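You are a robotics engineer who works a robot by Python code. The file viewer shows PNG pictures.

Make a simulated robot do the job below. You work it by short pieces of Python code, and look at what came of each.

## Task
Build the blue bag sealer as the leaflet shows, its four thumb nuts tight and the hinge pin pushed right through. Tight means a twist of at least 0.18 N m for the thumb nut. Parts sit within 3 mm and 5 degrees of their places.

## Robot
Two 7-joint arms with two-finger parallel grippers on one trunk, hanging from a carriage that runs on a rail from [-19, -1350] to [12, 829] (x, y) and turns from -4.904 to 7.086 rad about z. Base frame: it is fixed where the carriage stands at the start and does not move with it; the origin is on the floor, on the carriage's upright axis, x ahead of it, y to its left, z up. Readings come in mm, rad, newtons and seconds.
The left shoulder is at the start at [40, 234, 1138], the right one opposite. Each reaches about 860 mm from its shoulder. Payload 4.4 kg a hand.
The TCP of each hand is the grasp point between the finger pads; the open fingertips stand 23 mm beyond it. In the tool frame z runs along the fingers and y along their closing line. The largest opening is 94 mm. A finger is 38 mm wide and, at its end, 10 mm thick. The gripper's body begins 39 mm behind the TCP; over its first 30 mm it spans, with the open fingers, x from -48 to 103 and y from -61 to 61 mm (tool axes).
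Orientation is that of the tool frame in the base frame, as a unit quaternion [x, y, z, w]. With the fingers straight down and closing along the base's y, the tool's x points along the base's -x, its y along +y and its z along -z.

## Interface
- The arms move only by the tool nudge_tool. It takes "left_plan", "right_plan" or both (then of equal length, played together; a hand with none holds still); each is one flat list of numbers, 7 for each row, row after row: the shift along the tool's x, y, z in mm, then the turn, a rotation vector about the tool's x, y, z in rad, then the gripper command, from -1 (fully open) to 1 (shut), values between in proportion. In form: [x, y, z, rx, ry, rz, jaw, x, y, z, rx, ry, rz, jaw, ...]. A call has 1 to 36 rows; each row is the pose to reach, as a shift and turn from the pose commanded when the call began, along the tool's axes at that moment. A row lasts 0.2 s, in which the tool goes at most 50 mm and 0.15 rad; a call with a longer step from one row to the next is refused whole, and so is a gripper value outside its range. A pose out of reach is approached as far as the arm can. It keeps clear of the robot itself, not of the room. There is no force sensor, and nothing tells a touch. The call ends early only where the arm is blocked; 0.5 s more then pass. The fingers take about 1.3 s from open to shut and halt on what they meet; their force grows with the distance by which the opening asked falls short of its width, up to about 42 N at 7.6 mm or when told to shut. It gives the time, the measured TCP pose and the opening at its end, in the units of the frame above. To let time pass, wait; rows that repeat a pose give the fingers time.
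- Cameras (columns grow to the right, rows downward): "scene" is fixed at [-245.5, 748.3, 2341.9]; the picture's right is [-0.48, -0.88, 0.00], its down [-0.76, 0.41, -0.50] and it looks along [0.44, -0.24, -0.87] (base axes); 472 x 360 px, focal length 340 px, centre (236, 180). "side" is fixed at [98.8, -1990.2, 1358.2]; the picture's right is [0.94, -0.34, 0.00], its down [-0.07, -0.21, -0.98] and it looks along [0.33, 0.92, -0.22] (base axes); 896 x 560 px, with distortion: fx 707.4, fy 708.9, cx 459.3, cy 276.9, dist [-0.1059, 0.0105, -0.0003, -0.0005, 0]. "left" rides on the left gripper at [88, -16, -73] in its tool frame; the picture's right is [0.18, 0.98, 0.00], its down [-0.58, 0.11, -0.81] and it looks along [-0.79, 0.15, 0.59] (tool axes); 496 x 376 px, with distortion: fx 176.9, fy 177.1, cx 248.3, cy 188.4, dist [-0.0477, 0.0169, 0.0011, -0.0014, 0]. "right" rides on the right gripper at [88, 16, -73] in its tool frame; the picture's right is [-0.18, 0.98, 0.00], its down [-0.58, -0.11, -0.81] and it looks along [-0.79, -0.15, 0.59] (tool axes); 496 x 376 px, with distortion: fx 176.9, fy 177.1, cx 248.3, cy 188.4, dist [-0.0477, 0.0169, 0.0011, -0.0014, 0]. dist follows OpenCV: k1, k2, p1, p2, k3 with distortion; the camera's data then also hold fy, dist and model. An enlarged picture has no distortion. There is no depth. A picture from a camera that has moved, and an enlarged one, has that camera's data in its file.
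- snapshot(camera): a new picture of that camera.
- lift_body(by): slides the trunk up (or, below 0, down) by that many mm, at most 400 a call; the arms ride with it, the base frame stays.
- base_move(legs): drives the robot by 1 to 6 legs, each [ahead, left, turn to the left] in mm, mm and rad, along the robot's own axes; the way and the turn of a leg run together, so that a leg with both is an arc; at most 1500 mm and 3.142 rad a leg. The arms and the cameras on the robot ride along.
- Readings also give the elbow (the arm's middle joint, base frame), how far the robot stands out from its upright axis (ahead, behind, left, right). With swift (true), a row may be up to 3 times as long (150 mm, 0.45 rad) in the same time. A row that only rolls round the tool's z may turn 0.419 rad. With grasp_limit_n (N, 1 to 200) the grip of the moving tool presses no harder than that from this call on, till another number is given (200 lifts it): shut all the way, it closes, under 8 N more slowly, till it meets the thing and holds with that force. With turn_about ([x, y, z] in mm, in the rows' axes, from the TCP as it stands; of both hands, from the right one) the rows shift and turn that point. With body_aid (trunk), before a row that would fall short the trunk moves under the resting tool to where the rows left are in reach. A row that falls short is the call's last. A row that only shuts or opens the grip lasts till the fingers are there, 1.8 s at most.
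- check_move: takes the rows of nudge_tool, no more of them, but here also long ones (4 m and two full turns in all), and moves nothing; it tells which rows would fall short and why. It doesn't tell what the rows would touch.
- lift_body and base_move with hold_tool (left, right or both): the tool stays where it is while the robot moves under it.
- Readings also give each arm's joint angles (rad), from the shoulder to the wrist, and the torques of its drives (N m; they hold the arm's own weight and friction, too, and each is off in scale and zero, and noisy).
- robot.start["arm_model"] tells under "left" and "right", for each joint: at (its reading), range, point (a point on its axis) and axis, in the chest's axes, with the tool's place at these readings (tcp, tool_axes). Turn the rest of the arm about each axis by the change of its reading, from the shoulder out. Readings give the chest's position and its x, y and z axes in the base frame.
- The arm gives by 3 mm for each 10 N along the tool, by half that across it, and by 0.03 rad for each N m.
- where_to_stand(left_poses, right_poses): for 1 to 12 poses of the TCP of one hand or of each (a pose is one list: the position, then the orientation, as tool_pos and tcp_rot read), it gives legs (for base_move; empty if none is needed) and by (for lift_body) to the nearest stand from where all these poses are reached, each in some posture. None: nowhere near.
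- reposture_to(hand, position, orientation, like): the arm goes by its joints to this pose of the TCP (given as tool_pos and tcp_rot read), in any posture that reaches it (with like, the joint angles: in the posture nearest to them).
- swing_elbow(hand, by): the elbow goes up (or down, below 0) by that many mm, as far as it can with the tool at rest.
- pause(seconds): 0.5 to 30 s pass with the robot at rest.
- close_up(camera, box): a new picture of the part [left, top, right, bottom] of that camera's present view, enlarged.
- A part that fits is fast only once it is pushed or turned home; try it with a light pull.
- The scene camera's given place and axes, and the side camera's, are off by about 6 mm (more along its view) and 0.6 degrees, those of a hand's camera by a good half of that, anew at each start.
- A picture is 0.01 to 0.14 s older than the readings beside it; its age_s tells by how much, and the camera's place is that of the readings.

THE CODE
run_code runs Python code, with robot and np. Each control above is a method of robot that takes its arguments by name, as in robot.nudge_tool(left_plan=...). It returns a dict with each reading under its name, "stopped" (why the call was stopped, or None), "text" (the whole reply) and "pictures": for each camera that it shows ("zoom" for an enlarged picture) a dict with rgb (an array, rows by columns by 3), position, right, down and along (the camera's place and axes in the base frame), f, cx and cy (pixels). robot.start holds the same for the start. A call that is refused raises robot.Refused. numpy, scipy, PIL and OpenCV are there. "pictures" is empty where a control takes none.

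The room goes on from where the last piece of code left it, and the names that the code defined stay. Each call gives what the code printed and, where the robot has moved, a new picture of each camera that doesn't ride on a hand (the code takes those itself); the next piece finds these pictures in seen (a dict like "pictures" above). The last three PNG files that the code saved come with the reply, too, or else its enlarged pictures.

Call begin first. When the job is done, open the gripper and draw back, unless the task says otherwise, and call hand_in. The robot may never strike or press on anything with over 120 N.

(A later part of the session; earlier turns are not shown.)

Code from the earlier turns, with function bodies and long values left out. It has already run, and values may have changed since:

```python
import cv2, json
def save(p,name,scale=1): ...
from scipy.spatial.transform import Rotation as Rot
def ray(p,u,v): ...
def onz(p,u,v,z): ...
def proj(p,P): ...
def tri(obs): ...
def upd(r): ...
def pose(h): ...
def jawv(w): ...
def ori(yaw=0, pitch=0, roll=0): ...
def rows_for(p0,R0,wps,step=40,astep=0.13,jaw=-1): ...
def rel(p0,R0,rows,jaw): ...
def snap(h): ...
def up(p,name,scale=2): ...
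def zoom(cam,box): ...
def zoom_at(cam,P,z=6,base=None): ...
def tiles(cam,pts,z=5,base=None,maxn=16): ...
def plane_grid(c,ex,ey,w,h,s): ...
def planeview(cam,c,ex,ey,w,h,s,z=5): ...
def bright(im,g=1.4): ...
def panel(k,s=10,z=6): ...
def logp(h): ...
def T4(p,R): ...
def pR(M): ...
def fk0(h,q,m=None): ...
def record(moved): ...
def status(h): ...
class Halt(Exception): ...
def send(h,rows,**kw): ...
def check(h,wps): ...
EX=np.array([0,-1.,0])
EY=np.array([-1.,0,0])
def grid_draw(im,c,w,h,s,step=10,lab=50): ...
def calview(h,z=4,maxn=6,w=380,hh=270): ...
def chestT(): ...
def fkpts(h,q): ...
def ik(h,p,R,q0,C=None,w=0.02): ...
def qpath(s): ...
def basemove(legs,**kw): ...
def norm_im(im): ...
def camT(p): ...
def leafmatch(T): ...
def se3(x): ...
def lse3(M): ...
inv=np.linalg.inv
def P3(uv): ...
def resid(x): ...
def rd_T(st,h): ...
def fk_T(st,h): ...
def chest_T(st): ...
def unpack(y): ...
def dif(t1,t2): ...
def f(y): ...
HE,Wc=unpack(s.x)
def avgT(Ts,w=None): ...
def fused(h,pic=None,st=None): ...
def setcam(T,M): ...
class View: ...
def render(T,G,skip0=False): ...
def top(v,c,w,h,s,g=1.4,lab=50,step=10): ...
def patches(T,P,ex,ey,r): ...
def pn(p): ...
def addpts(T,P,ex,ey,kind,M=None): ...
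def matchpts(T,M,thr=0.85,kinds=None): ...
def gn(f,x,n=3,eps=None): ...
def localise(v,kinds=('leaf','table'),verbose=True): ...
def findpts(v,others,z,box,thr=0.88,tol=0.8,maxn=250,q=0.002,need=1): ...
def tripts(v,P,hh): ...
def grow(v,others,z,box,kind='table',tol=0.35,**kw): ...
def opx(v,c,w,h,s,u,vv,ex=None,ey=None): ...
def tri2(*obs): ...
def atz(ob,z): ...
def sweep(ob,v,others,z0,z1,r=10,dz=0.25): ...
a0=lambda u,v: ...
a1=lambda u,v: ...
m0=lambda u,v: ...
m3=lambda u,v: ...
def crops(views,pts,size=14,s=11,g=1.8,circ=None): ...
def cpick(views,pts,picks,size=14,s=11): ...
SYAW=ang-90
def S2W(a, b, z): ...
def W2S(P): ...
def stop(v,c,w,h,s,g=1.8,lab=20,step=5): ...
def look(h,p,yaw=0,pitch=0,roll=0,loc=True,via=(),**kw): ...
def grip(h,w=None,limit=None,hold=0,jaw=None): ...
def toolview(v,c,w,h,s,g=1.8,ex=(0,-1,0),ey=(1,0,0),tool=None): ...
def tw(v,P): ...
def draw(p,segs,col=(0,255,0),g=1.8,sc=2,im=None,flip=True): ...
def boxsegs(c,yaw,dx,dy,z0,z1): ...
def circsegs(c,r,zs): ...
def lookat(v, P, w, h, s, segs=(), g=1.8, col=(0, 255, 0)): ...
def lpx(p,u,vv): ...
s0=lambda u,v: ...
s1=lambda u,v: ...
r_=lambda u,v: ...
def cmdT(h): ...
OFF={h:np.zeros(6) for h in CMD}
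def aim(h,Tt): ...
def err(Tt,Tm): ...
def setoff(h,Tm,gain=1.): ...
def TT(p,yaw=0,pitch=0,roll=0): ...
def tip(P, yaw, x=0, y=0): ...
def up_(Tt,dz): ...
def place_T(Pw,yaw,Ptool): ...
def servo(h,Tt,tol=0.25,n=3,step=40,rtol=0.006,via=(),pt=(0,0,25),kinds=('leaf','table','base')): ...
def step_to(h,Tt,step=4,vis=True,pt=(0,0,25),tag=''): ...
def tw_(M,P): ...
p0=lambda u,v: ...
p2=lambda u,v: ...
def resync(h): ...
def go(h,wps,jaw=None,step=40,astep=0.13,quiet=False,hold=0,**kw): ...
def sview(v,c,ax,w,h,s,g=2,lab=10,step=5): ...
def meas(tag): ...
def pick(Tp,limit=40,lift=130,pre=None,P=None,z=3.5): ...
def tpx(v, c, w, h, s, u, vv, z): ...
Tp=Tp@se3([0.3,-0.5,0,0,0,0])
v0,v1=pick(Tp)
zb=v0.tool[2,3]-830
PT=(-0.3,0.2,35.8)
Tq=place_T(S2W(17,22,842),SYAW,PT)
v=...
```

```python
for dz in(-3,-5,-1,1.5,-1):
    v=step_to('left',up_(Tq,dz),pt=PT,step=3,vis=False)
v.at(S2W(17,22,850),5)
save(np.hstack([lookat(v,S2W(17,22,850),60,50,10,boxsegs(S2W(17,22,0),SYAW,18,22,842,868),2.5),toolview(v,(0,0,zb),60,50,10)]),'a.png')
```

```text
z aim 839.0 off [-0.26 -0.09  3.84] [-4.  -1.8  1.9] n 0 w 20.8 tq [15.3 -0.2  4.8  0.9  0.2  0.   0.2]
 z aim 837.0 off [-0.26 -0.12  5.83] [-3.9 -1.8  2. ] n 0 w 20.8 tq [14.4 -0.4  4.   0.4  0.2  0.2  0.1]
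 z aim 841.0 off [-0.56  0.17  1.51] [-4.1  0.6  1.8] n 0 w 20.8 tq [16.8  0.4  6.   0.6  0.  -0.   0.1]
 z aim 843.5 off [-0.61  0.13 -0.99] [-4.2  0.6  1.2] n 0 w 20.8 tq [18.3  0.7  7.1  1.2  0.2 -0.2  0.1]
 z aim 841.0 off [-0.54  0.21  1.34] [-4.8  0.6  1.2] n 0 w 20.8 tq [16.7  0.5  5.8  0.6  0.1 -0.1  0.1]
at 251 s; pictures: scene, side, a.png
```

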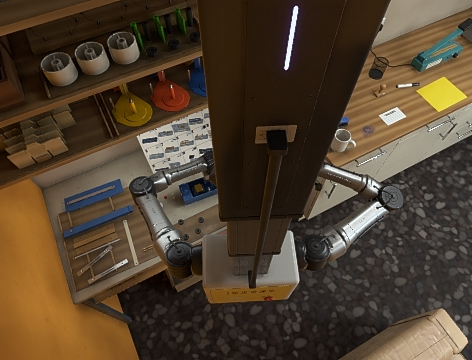

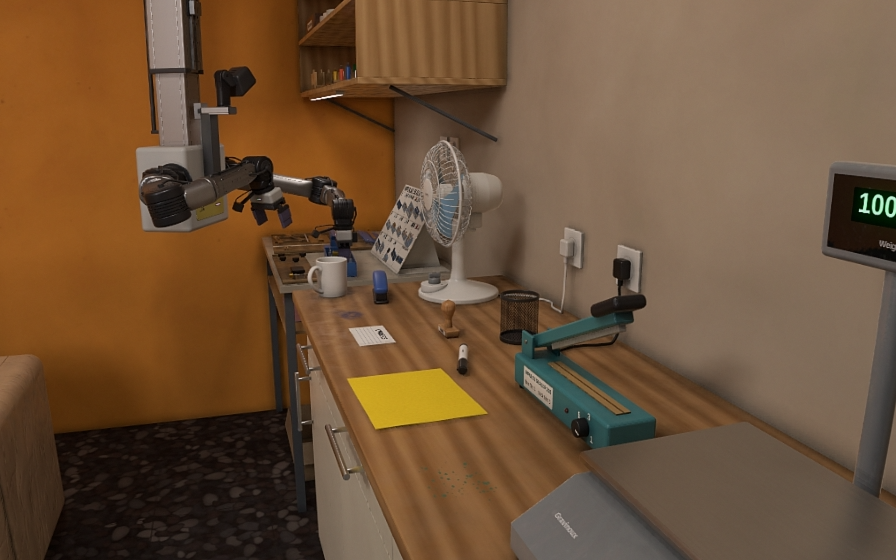

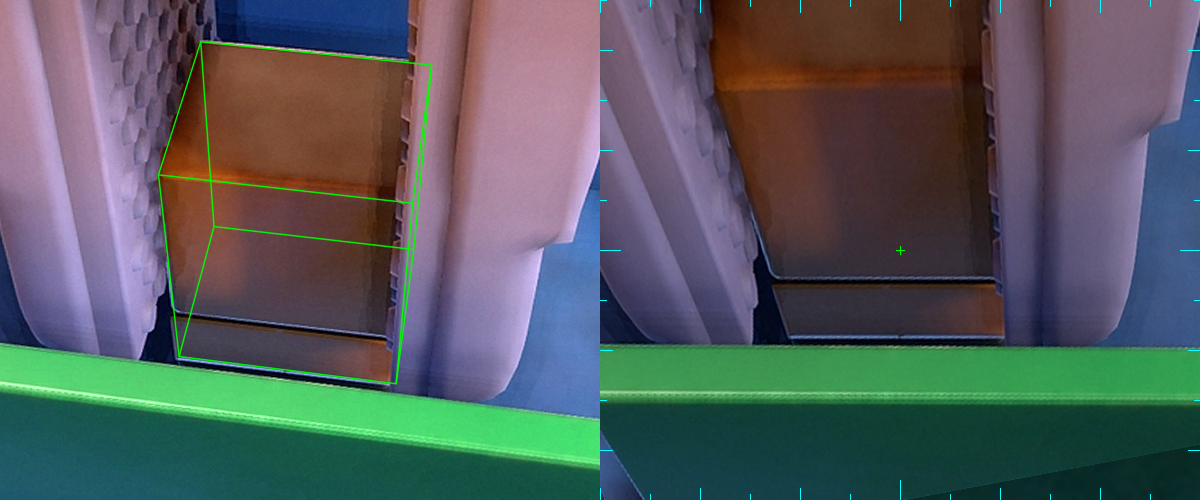

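```python
def release(Tq,w,dz0=0,up1=35,up2=130,final=None):
    go('left',[aim('left',up_(Tq,dz0))+(3,)],quiet=True); grip('left',w)
    go('left',[aim('left',up_(Tq,up1))+(8,),aim('left',up_(Tq,up2))],quiet=True)
    if final: grip('left',final)
release(Tq,29,0.5,final=70)
v=localise(View('left')); v.at(S2W(17,22,855),5)
ima=lookat(v,S2W(17,22,855),60,60,8,boxsegs(S2W(17,22,0),SYAW,18,22,842,868),2)
c=(560,770,850); print(atz(p0(961,591),830),[atz(p0(986,557),z) for z in(858,862,866)])
v=look('left',(540,690,990),-6,0); v.at((543,673,845),5); FV=v
Fc=atz(p0(961,591),830)
save(np.hstack([ima,lookat(v,Fc+[0,0,15],60,60,8,circsegs(Fc,6.5,[830,862]),2)]),'a.png')
```

```text
left width 28.7
left width 70.1
loc left n 28 / 29 leaf 16 corr [ 0.6  0.2 -0.1  0.2 -1.6 -0. ] sd [0.09 0.09 0.07] med 0.06
[547.76 665.3  830.  ] [array([548.26, 665.49, 858.  ]), array([547.02, 666.48, 862.  ]), array([545.78, 667.48, 866.  ])]
left t=257 [539.1 689.6 989.3] d [-0.9 -0.4 -0.7] ypr [-5.96 -0.33 -0.25] w 70.1 q [ 1.45  1.23 -1.43  2.11  1.56 -1.61  1.23] elb [ 434  995 1138] -290.0
loc left n 27 / 27 leaf 21 corr [-0.8 -0.4 -0.2  0.2 -0.1 -0.1] sd [0.11 0.07 0.12] med 0.07
at 257 s; pictures: scene, side, a.png
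```

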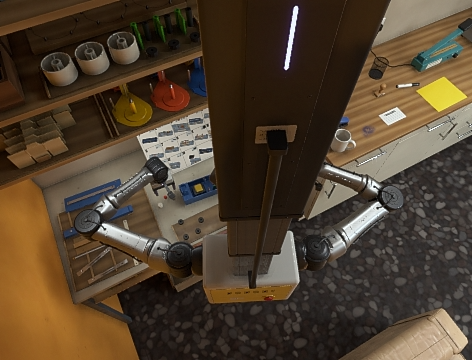

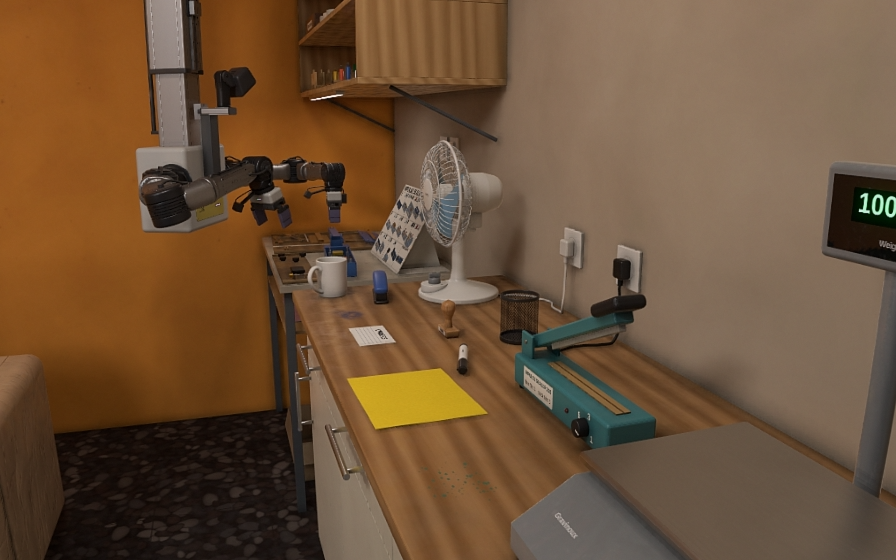

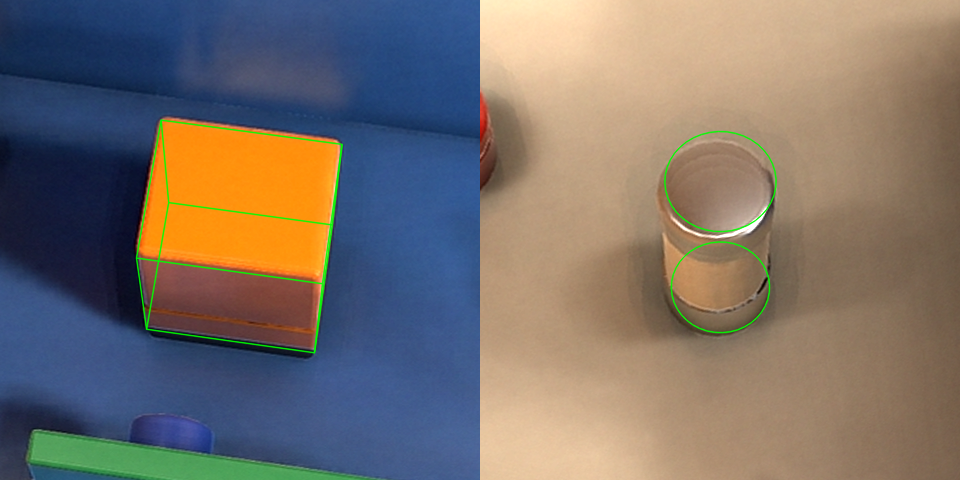

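```python
grip('left',26)
Fc=np.array([547.8,665.7,860]); Tp=tip((Fc[0],Fc[1],846),84)
v=servo('left',up_(Tp,45),via=[aim('left',up_(Tp,130))],step=20,tol=0.8,n=1)
v=servo('left',up_(Tp,20),step=10,tol=0.8,n=2); v.at(Fc,4)
save(np.hstack([toolview(v,(0,0,v.tool[2,3]-860),60,60,8),lookat(v,Fc-[0,0,10],60,60,8,circsegs(Fc,7,[830,860]))]),'a.png')
```

```text
left width 25.9
servo left n 2 err [ 1.08 -1.78  0.55] [-0.6 -0.7  2.7] w 25.9
servo left n 0 err [-0.42  0.01 -1.05] [-1.9  0.   2.7] w 25.9
servo left n 0 err [-0.37  0.31  0.27] [-0.5  0.2  2.3] w 25.9
at 265 s; pictures: scene, side, a.png
```

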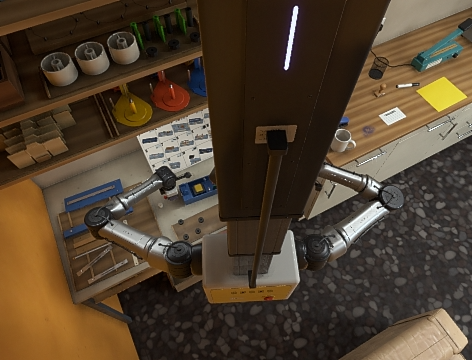

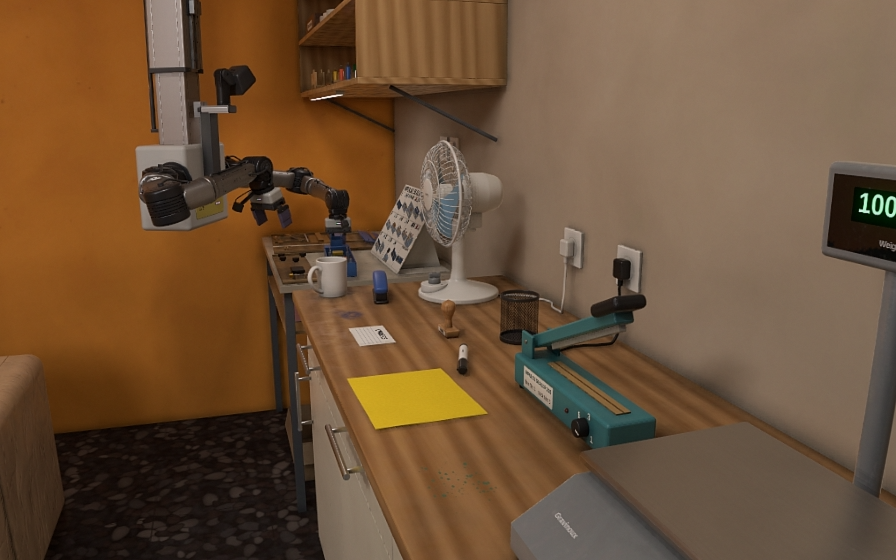

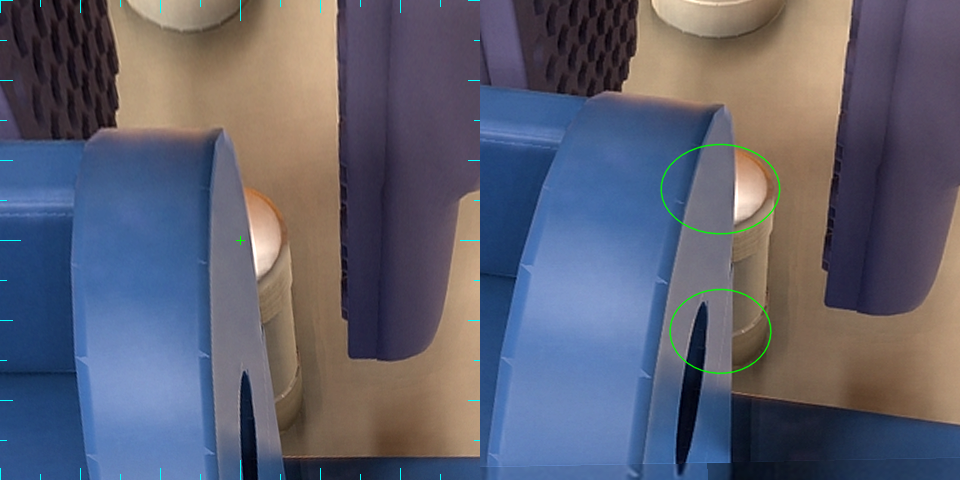

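```python
v0,v1=pick(Tp,limit=25,lift=140,pre=19); zb=v0.tool[2,3]-830
def tsegs(v,segs): return [np.array([tw(v,p) for p in s]) for s in segs]
def tlook(v,P,w,h,s,segs=(),g=2):
    return lookat(v,tw(v,P),w,h,s,tsegs(v,segs),g)
save(np.hstack([toolview(v1,(0,0,zb),50,60,10),tlook(v1,(0,0,25),50,60,10,circsegs((0,0.25),6.75,[zb-30,zb]))]),'a.png')
```

```text
left width 18.9
left width 12.8
at grasp [548.44 663.76 867.17] n 0 tilt [ 1.9  1.1 -2.7]
left t=270 [ 548.3  663.  1007.2] d [ 0.25 -1.5  -0.53] ypr [83.84  0.24  0.09] w 12.8 q [ 1.41  1.15 -1.35  2.07  1.55 -1.67  2.83] elb [ 450  972 1135] -294.0
at 270 s; pictures: scene, side, a.png
```

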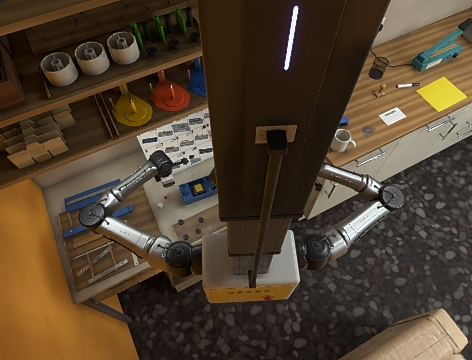

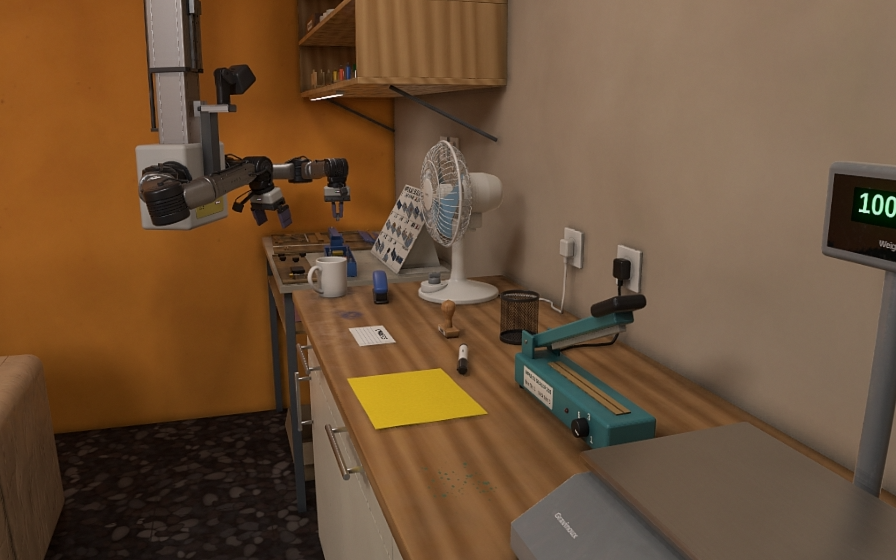

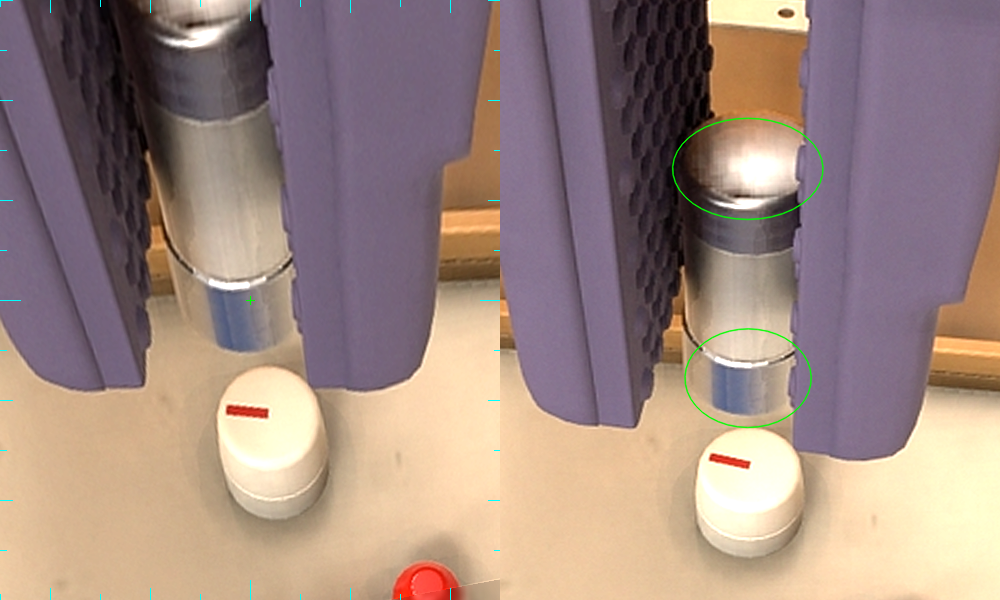

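```python
PT=(-1.7,0.25,zb); Tq=place_T(S2W(17,-25,843),SYAW,PT)
v=servo('left',up_(Tq,60),via=[((530,560,1020),ori(30)),aim('left',up_(Tq,140))],step=25,pt=PT,tol=0.8,n=1)
v=servo('left',up_(Tq,20),step=8,pt=PT,tol=0.45,n=2); v.at(S2W(17,-25,852),5)
save(lookat(v,S2W(17,-25,855),50,55,10,circsegs(S2W(17,-25,0),8,[843])+circsegs(S2W(17,-25,0),1.6,[850.6])+circsegs(tw(v,PT),6.9,[tw(v,PT)[2]]),2.5),'a.png')
```

```text
servo left n 10 err [-0.47  2.03  0.59] [ 0.2 -2.9 -2.8] w 12.8
servo left n 0 err [ 1.01  0.61 -0.23] [ 0.  -4.1 -4.7] w 12.8
servo left n 0 err [ 0.31 -0.28 -0.06] [2.4 1.5 2.1] w 12.8
at 276 s; pictures: scene, side, a.png
```

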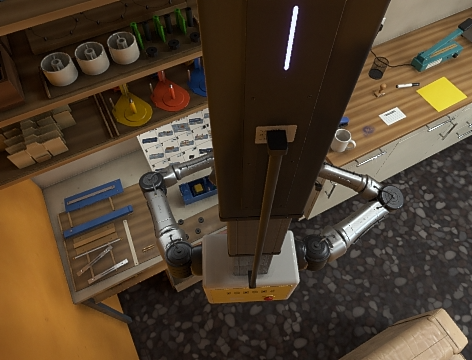

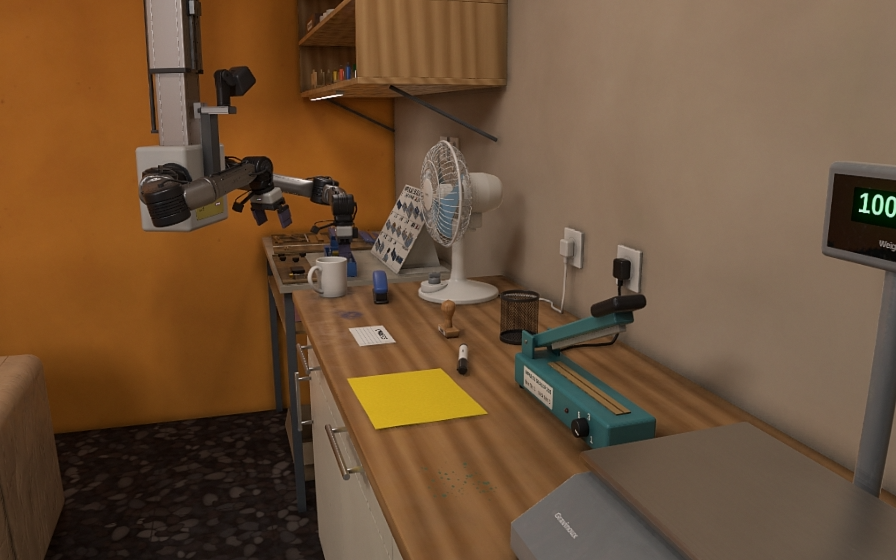

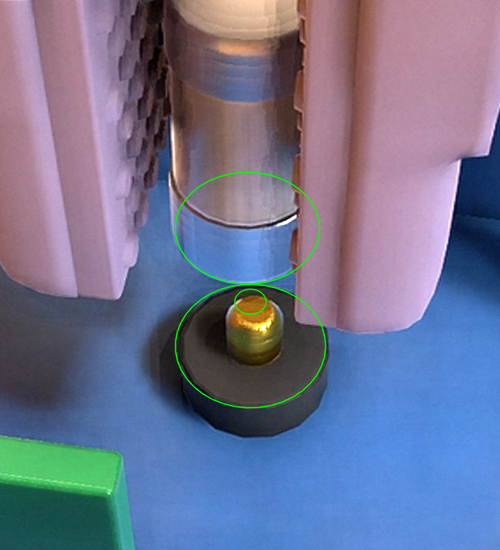

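```python
for dz in(10,6,3,0,-2):
    v=step_to('left',up_(Tq,dz),pt=PT,step=3,vis=False)
v.at(S2W(17,-25,852),5)
save(np.hstack([lookat(v,S2W(17,-25,852),50,55,10,circsegs(S2W(17,-25,0),6.9,[843,873]),2.5),toolview(v,(0,0,zb),50,55,10,2.5)]),'a.png')
```

```text
z aim 853.0 off [ 0.44  0.56 -0.55] [-2.4 -1.8 -1.6] n 0 w 12.8 tq [21.  -0.7  7.9  1.1 -0.   0.   0.1]
 z aim 849.0 off [-0.18 -0.12 -0.79] [-6.4 -2.  -1.3] n 0 w 12.8 tq [19.7  1.1  6.7  1.3  0.3 -0.6  0.1]
 z aim 846.0 off [-0.    0.35  2.34] [-7.1 -2.2 -2.5] n 0 w 12.8 tq [17.8  0.6  5.6  0.4  0.  -0.4  0.1]
 z aim 843.0 off [0.18 0.17 3.5 ] [-6.6 -2.3 -2.1] n 0 w 12.8 tq [16.2  0.6  4.6 -0.4 -0.2 -0.3  0.1]
 z aim 841.0 off [0.86 0.   2.76] [-5.2 -2.9 -1.1] n 0 w 12.8 tq [17.   0.3  4.8  0.3 -0.  -0.2  0.1]
at 279 s; pictures: scene, side, a.png
```

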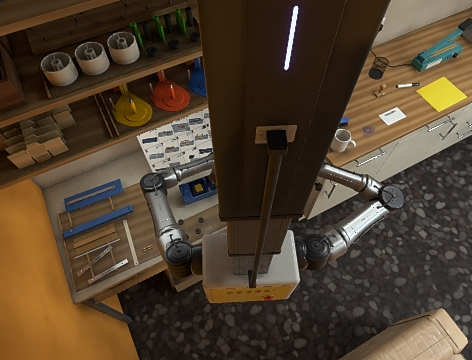

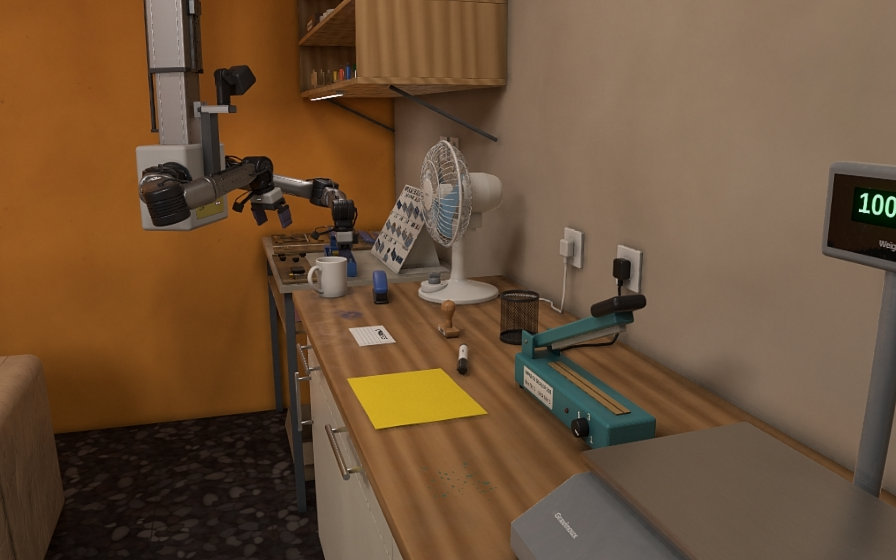

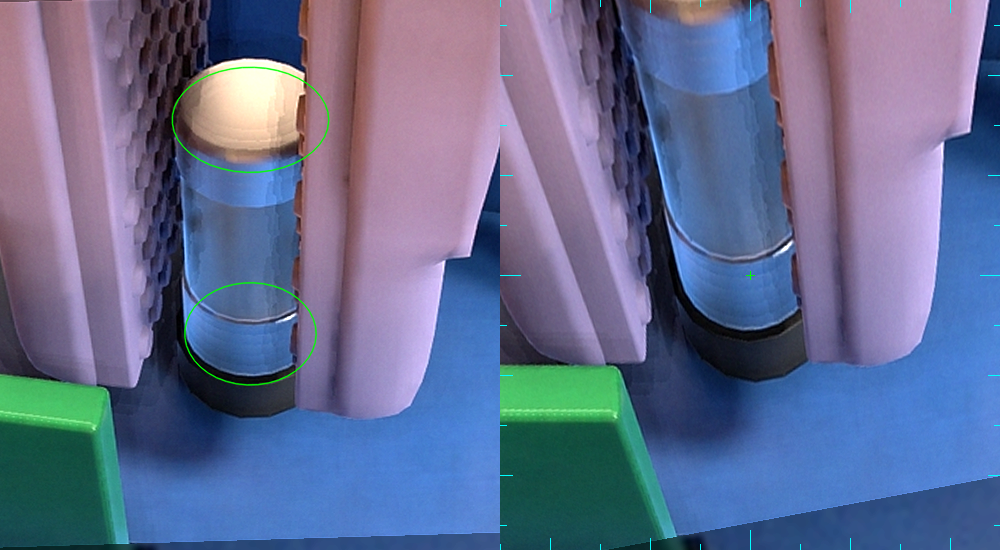

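```python
for dz in(-4,-5.5,-1,2,0):
    v=step_to('left',up_(Tq,dz),pt=PT,step=3,vis=False)
release(Tq,21,0.3,final=94)
v=look('left',(500,440,1020),-6,-5); v.more(plane_grid(S2W(0,10,860),EX,EY,280,90,0.1).reshape(-1,3),3.5,4); INV=v
segs=circsegs(S2W(17,-25,0),6.9,[843,873])+boxsegs(S2W(17,22,0),SYAW,18,22,842,868)
save(lookat(v,S2W(0,10,860),320,120,4.5,segs,2),'a.png')
```

```text
z aim 839.0 off [0.7  0.16 4.47] [-6.2 -1.7 -1.9] n 0 w 12.8 tq [14.3  1.1  3.7 -0.7 -0.3  0.   0.1]
 z aim 837.5 off [ 0.87 -0.01  5.8 ] [-5.8 -1.  -2.1] n 0 w 12.8 tq [14.7  1.4  3.3 -1.1 -0.6  0.1  0.1]
 z aim 842.0 off [ 0.98 -0.    1.48] [-4.5 -1.6 -2.1] n 0 w 12.8 tq [18.   1.3  5.6 -0.2 -0.3 -0.1  0.1]
 z aim 845.0 off [ 1.11  0.09 -1.33] [-5.  -2.4 -1.3] n 0 w 12.8 tq [20.4  1.4  7.5  0.5  0.  -0.4  0.1]
 z aim 843.0 off [-0.09  0.04  0.27] [-5.2 -0.7 -1.4] n 0 w 12.8 tq [19.9  1.5  7.   0.4 -0.2 -0.5  0.1]
left width 20.6
left width 93.8
left t=288 [ 500.5  438.5 1018.9] d [ 0.5 -1.5 -1.1] ypr [-5.97 -4.93 -0.14] w 93.8 q [ 1.48  0.54 -1.38  1.79  1.61 -1.73  1.59] elb [ 519  760 1133] -294.0
loc left n 21 / 22 leaf 7 corr [ 0.4  0.3 -0.3 -0.5 -1.6  0.1] sd [0.13 0.1  0.09] med 0.07
at 288 s; pictures: scene, side, a.png
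```

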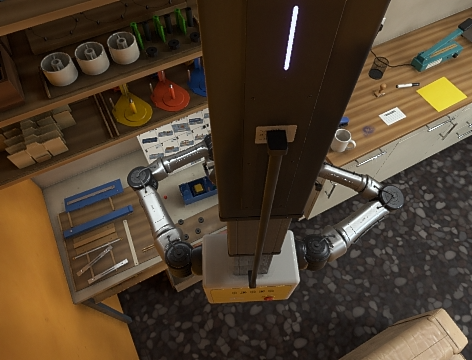

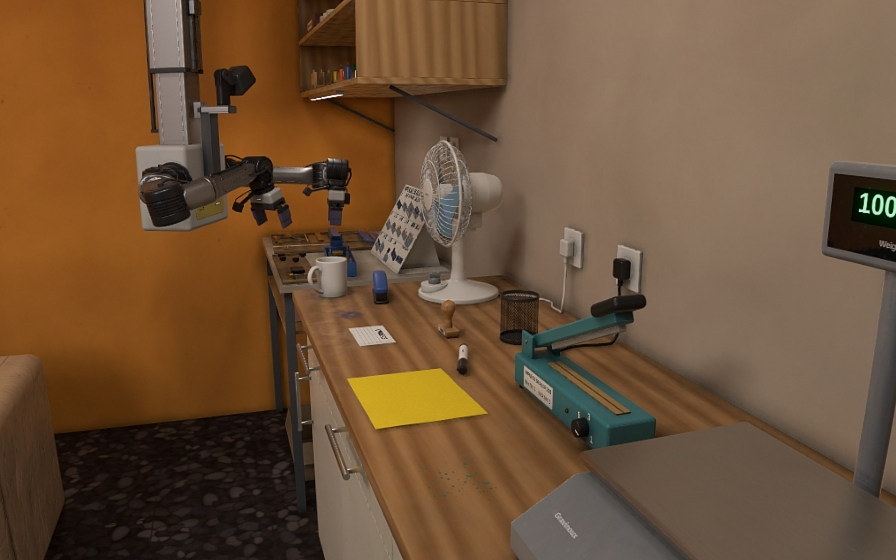

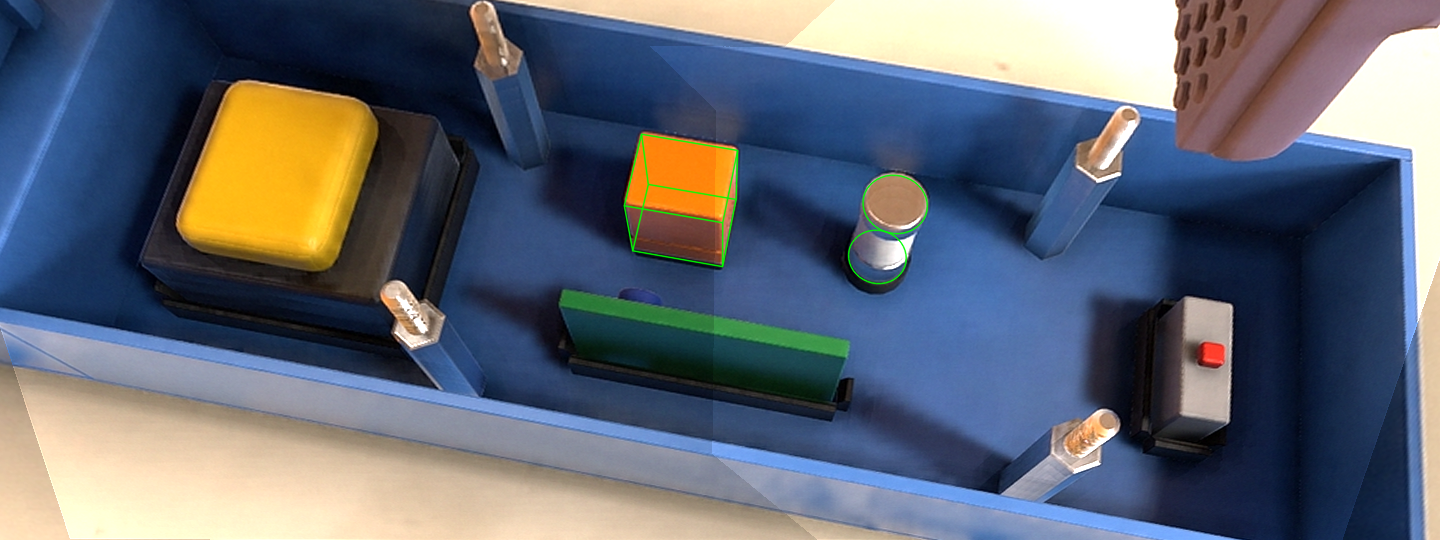

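```python
DV=[]
for p in [(690,1000,1010,0,-8),(680,900,990,60,0)]:
    v=look('left',p[:3],*p[3:],via=[((580,750,1040),ori(0))] if not DV else []); v.more(plane_grid((725,1000,860),EX,EY,300,120,0.1).reshape(-1,3),3.5,6); DV.append(v)
c=(725,1000,860)
save(np.vstack([top(v,c,320,130,4.5,1.6,20) for v in DV]),'a.png')
```

```text
left t=292 [ 689.4  997.6 1010.1] d [-0.6 -2.4  0.1] ypr [-0.24 -7.91 -0.13] w 93.8 q [ 1.36  1.39 -1.26  1.18  1.53 -1.78  0.23] elb [ 389 1042 1147] -294.0
loc left n 0 / 0
left t=294 [681.  899.2 987.7] d [ 1.  -0.8 -2.3] ypr [59.9  -0.21 -0.14] w 93.8 q [ 1.26  1.39 -1.22  1.5   1.52 -1.61  1.59] elb [ 387 1043 1140] -294.0
loc left n 0 / 0
at 294 s; pictures: scene, side, a.png
```

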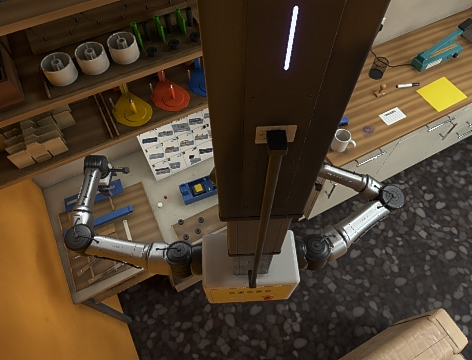

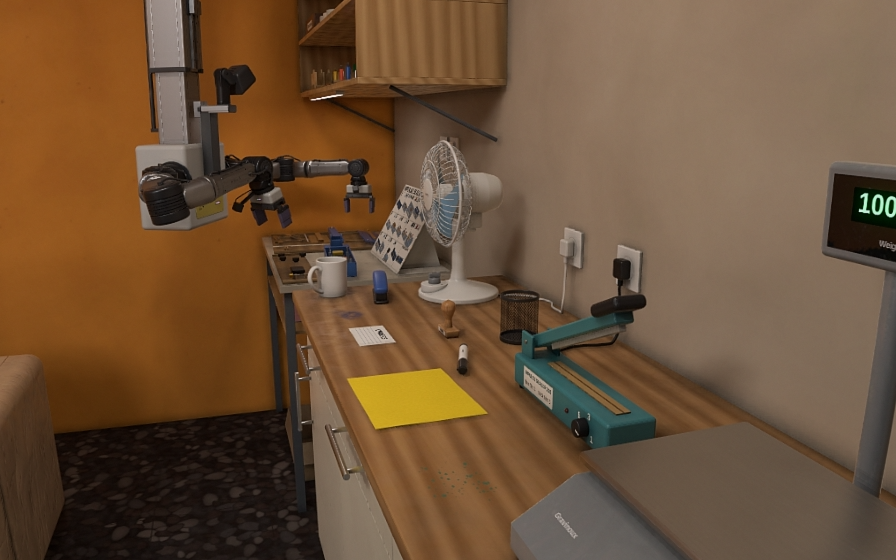

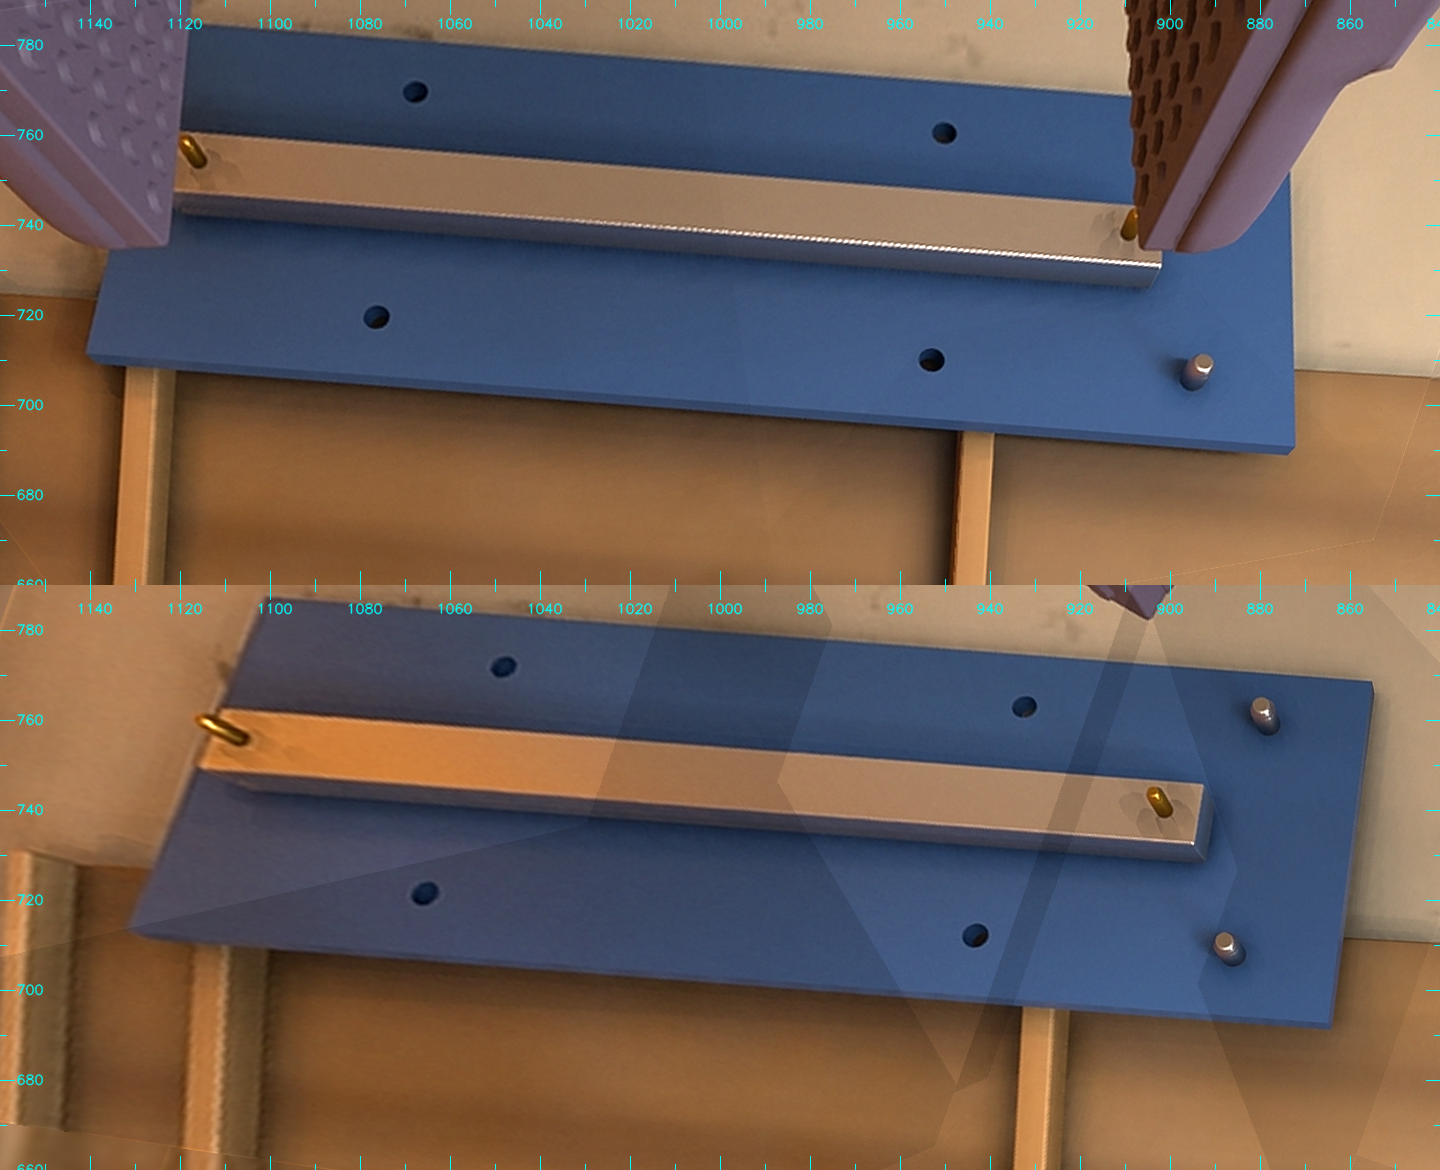

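```python
d0=lambda u,v:opx(DV[0],c,320,130,4.5,u,v); d1=lambda u,v:opx(DV[1],c,320,130,4.5,u,v-585)
DP={}
for n,o in dict(hFL=(d0(415,91.5),d1(503,666)),hFR=(d0(944,132.5),d1(1024,706.5)),hNL=(d0(376.5,317),d1(425,893)),hNR=(d0(931.5,360),d1(975.5,935.5)),barNR=(d0(1161,265),d1(1194,843)),barNRb=(d0(1153,288),d1(1206,862)),cNR=(d0(1295,446),d1(1332,1023)),cNL=(d0(87,354),d1(130,930)),pegN=(d0(1204,362),d1(1224,941)),pegNb=(d0(1193,378),d1(1232,954)),postL=(d0(186,141),d1(202,720)),postLb=(d0(199,161),d1(240,738)),rail=(d0(993,432),d1(1053,1009))).items():
    DP[n],e=tri2(*o); print(n,DP[n],e)
H4=np.array([DP[k] for k in('hFL','hFR','hNL','hNR')]); print(np.linalg.norm(H4[0]-H4[1]),np.linalg.norm(H4[2]-H4[3]),np.linalg.norm(H4[0]-H4[2]),np.linalg.norm(H4[1]-H4[3]))
def fitrigid(A,B):
    R,_=Rot.align_vectors(B-B.mean(0),A-A.mean(0)); return T4(B.mean(0)-R.apply(A.mean(0)),R)
# deck frame: a,b as in the sealer, z=0 on its top face
A=np.array([[-31,-65,0],[-31,65,0],[31,-65,0],[31,65,0.]]); MD=fitrigid(A,H4); print(MD, pR(MD)[1].as_euler('ZYX',degrees=True))
for n in DP: print(n,tw_(inv(MD),DP[n]))
```

```text
hFL [ 787.05 1077.    834.78] [0.37 0.37]
hFR [776.8  946.62 835.01] [0.37 0.37]
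hNL [ 725.97 1081.7   846.78] [0.35 0.35]
hNR [715.84 951.3  846.9 ] [0.38 0.38]
barNR [736.54 898.45 849.93] [0.3 0.3]
barNRb [734.55 898.04 843.37] [0.46 0.46]
cNR [694.99 866.64 848.35] [0.21 0.21]
cNL [ 716.53 1148.45  848.72] [0.41 0.41]
pegN [712.43 890.05 853.91] [0.33 0.33]
pegNb [711.19 890.27 847.9 ] [0.36 0.36]
postL [ 762.02 1121.47  855.45] [0.44 0.44]
postLb [ 761.4  1122.2   848.98] [0.43 0.43]
rail [700.15 935.85 841.84] [0.13 0.13]
130.78053661845655 130.79663630534336 62.42668154706789 62.28530479568512
[[  -0.98   -0.08    0.19  751.42]
 [   0.08   -1.     -0.01 1014.15]
 [   0.19    0.      0.98  840.87]
 [   0.      0.      0.      1.  ]] [175.53 -11.04   0.08]
hFL [-31.23 -65.43  -0.02]
hFR [-31.12  65.35   0.02]
hNL [ 31.19 -65.36   0.02]
hNR [31.16 65.44 -0.02]
barNR [  7.45 116.52   7.63]
barNRb [  8.11 117.07   0.81]
cNR [ 45.37 151.46  -1.43]
cNL [  45.91 -131.17   -0.79]
pegN [ 31.16 126.77   7.04]
pegNb [ 31.24 126.64   0.9 ]
postL [   0.63 -107.8    14.88]
postLb [   0.05 -108.49    8.4 ]
rail [44.37 82.05 -7.77]
at 294 s; pictures: none, as the robot has not moved
```

```python
# tool in deck frame: x=+b, y=+a, z=-z
RT=np.array([[0,1,0],[1,0,0],[0,0,-1.]]).T
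def gframe(b,ztip,a=0): return T4([a,b,ztip+23],Rot.from_matrix(RT))
GD=gframe(8,1.3); Tp=MD@GD
def back(Tt,d): return Tt@se3([0,0,-d,0,0,0])
print(Tp)
check('left',[aim('left',back(Tp,80)),aim('left',back(Tp,20)),aim('left',Tp),aim('left',up_(Tp,40)),((640,930,1020),ori(80)),((580,820,1030),ori(0)),((540,640,1040),ori(-90)),(S2W(0,8,960),ori(-96))])
```

```text
[[  -0.08   -0.98   -0.19  755.44]
 [  -1.      0.08    0.01 1005.85]
 [   0.      0.19   -0.98  864.73]
 [   0.      0.      0.      1.  ]]
left hand would fall short: row 1 (row 1: the arm is stretched; short by 3.0 mm and 0.017 rad; another posture of the arm reaches the last pose; with body_aid the robot looks for a place from which the rows are in reach)
at 294 s; pictures: scene, side
```

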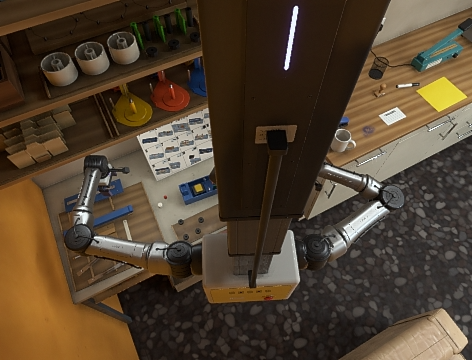

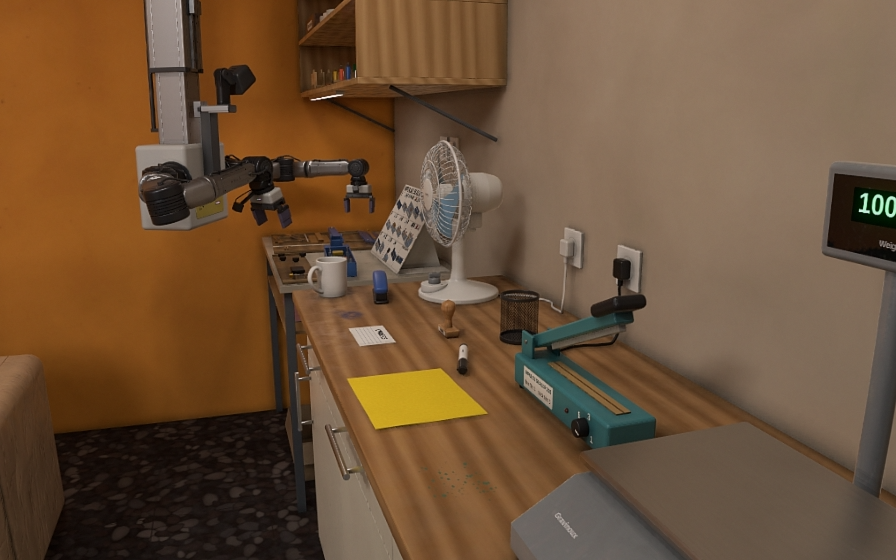

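```python
go('left',[((560,980,1030),ori(80))])
basemove([[0,0,-0.3]]); status('left'); status('right')
check('left',[((680,950,1020),ori(80)),aim('left',back(Tp,80)),aim('left',back(Tp,20)),aim('left',Tp),aim('left',up_(Tp,40)),((640,930,1020),ori(80)),((580,820,1030),ori(0)),((540,640,1040),ori(-90)),(S2W(0,8,960),ori(-96))])
```

```text
left t=295 [ 559.7  978.6 1029.3] d [-0.3 -1.4 -0.7] ypr [79.77 -0.25  0.06] w 93.8 q [ 1.21  1.8  -1.2   1.85  1.66 -1.57  1.9 ] elb [ 262 1111 1188] -296.0
base [8.3, 561.2, -0.741]
left t=297 [ 657.6  799.1 1029.4] d [ 0.16 -0.35 -0.33] ypr [62.67 -0.14  0.22] w 93.8 q [ 1.21  1.8  -1.2   1.85  1.66 -1.57  1.9 ] elb [ 412 1014 1188] -296.0
right t=297 [ 152.4  139.1 1058.9] d [-0.41  0.26 -0.53] ypr [23.07 20.1   0.01] w 93.8 q [ 1.44  1.1  -1.24  2.33  1.65 -1.42  0.09] elb [-193   -8 1142] -296.0
every row is in reach
at 297 s; pictures: scene, side
```

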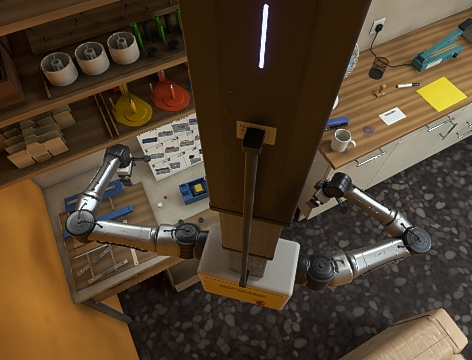

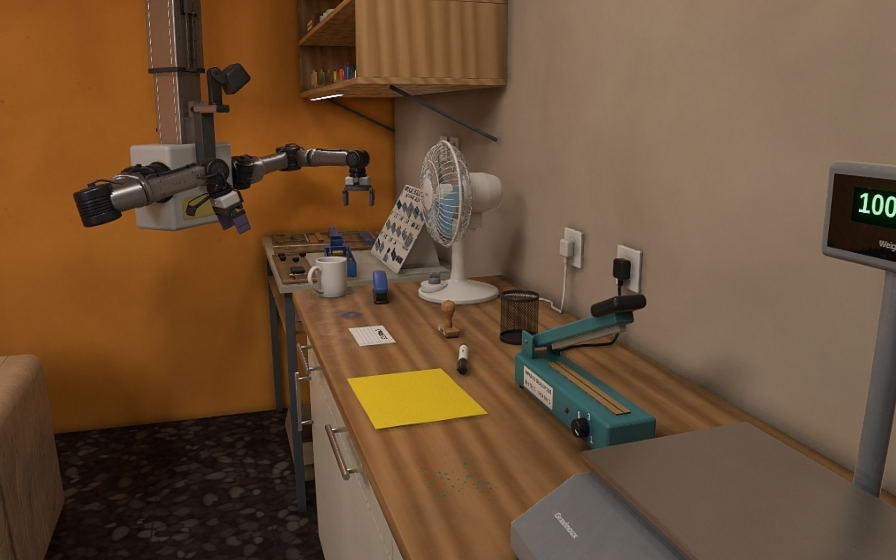

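```python
def fitobs(M0,obs,prior=None):
    # obs: list of (model point, (origin, point on ray))
    def f(x):
        M=M0@se3(x); o=[]
        for p,(c_,Q) in obs:
            d=(Q-c_)/np.linalg.norm(Q-c_); X=tw_(M,p)-c_; o.append(X-d*(X@d))
        return np.r_[np.ravel(o),x*(np.array(prior) if prior is not None else 1e-4)]
    x,J=gn(f,np.zeros(6),4); print('fit shift',x[:3],(x[3:]*1e3).round(1),'res',np.linalg.norm(f(x)[:-6].reshape(-1,3),axis=1)); return M0@se3(x)
MD=fitobs(MD,list(zip(A,[d0(415,91.5),d0(944,132.5),d0(376.5,317),d0(931.5,360)]))+list(zip(A,[d1(503,666),d1(1024,706.5),d1(425,893),d1(975.5,935.5)])))
Tp=MD@GD; grip('left',32)
v=servo('left',back(Tp,35),via=[((680,950,1020),ori(80)),aim('left',back(Tp,90))],step=15,tol=0.7,n=2)
def mview(v,M,c,w,h,s,segs=(),g=2,ex=(-1,0,0),ey=(0,1,0)):
    # view rectified on a plane of the model frame M (default: a to the left, b downward)
    ex=np.array(ex,float);ey=np.array(ey,float); im=bright(render(v.T,plane_grid(tw_(M,c),M[:3,:3]@ex,M[:3,:3]@ey,w,h,s)),g).copy()
    o=tw_(inv(M),v.cam[:3,3]); n=np.cross(ex,ey)
    for sg in segs:
        sg=np.array(sg,float); t=((np.array(c)-o)@n)/((sg-o)@n); Q=o+(sg-o)*t[:,None]-c
        cv2.polylines(im,[(np.c_[Q@ex*s+w*s/2,Q@ey*s+h*s/2]*16).astype(np.int32)],False,(0,255,0),1,cv2.LINE_AA,4)
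    return im
def mpx(v,M,c,w,h,s,u,vv,ex=(-1,0,0),ey=(0,1,0)):
    return v.cam[:3,3].copy(),tw_(M,np.array(c,float)+(u-w*s/2)/s*np.array(ex)+(vv-h*s/2)/s*np.array(ey))
DECK=sum([circsegs(p,3,[0]) for p in A],[])+boxsegs((0,0),0,15,232,0,8)+boxsegs((0,10),0,90,280,0,0)[:1]
v.more([tw_(MD,p) for p in[(-45,75,0),(45,75,0),(-45,-70,0),(45,-70,0)]],3.5,4)
save(mview(v,MD,(0,5,0),110,170,6,DECK),'a.png')
```

```text
fit shift [0.24 0.26 0.31] [-4.6  2.3  2.5] res [0.45 0.34 0.6  0.45 0.47 0.51 0.32 0.31]
left width 34.6
servo left n 0 err [ 0.35 -0.3  -0.24] [4.  3.6 3.3] w 31.6
at 302 s; pictures: scene, side, a.png
```

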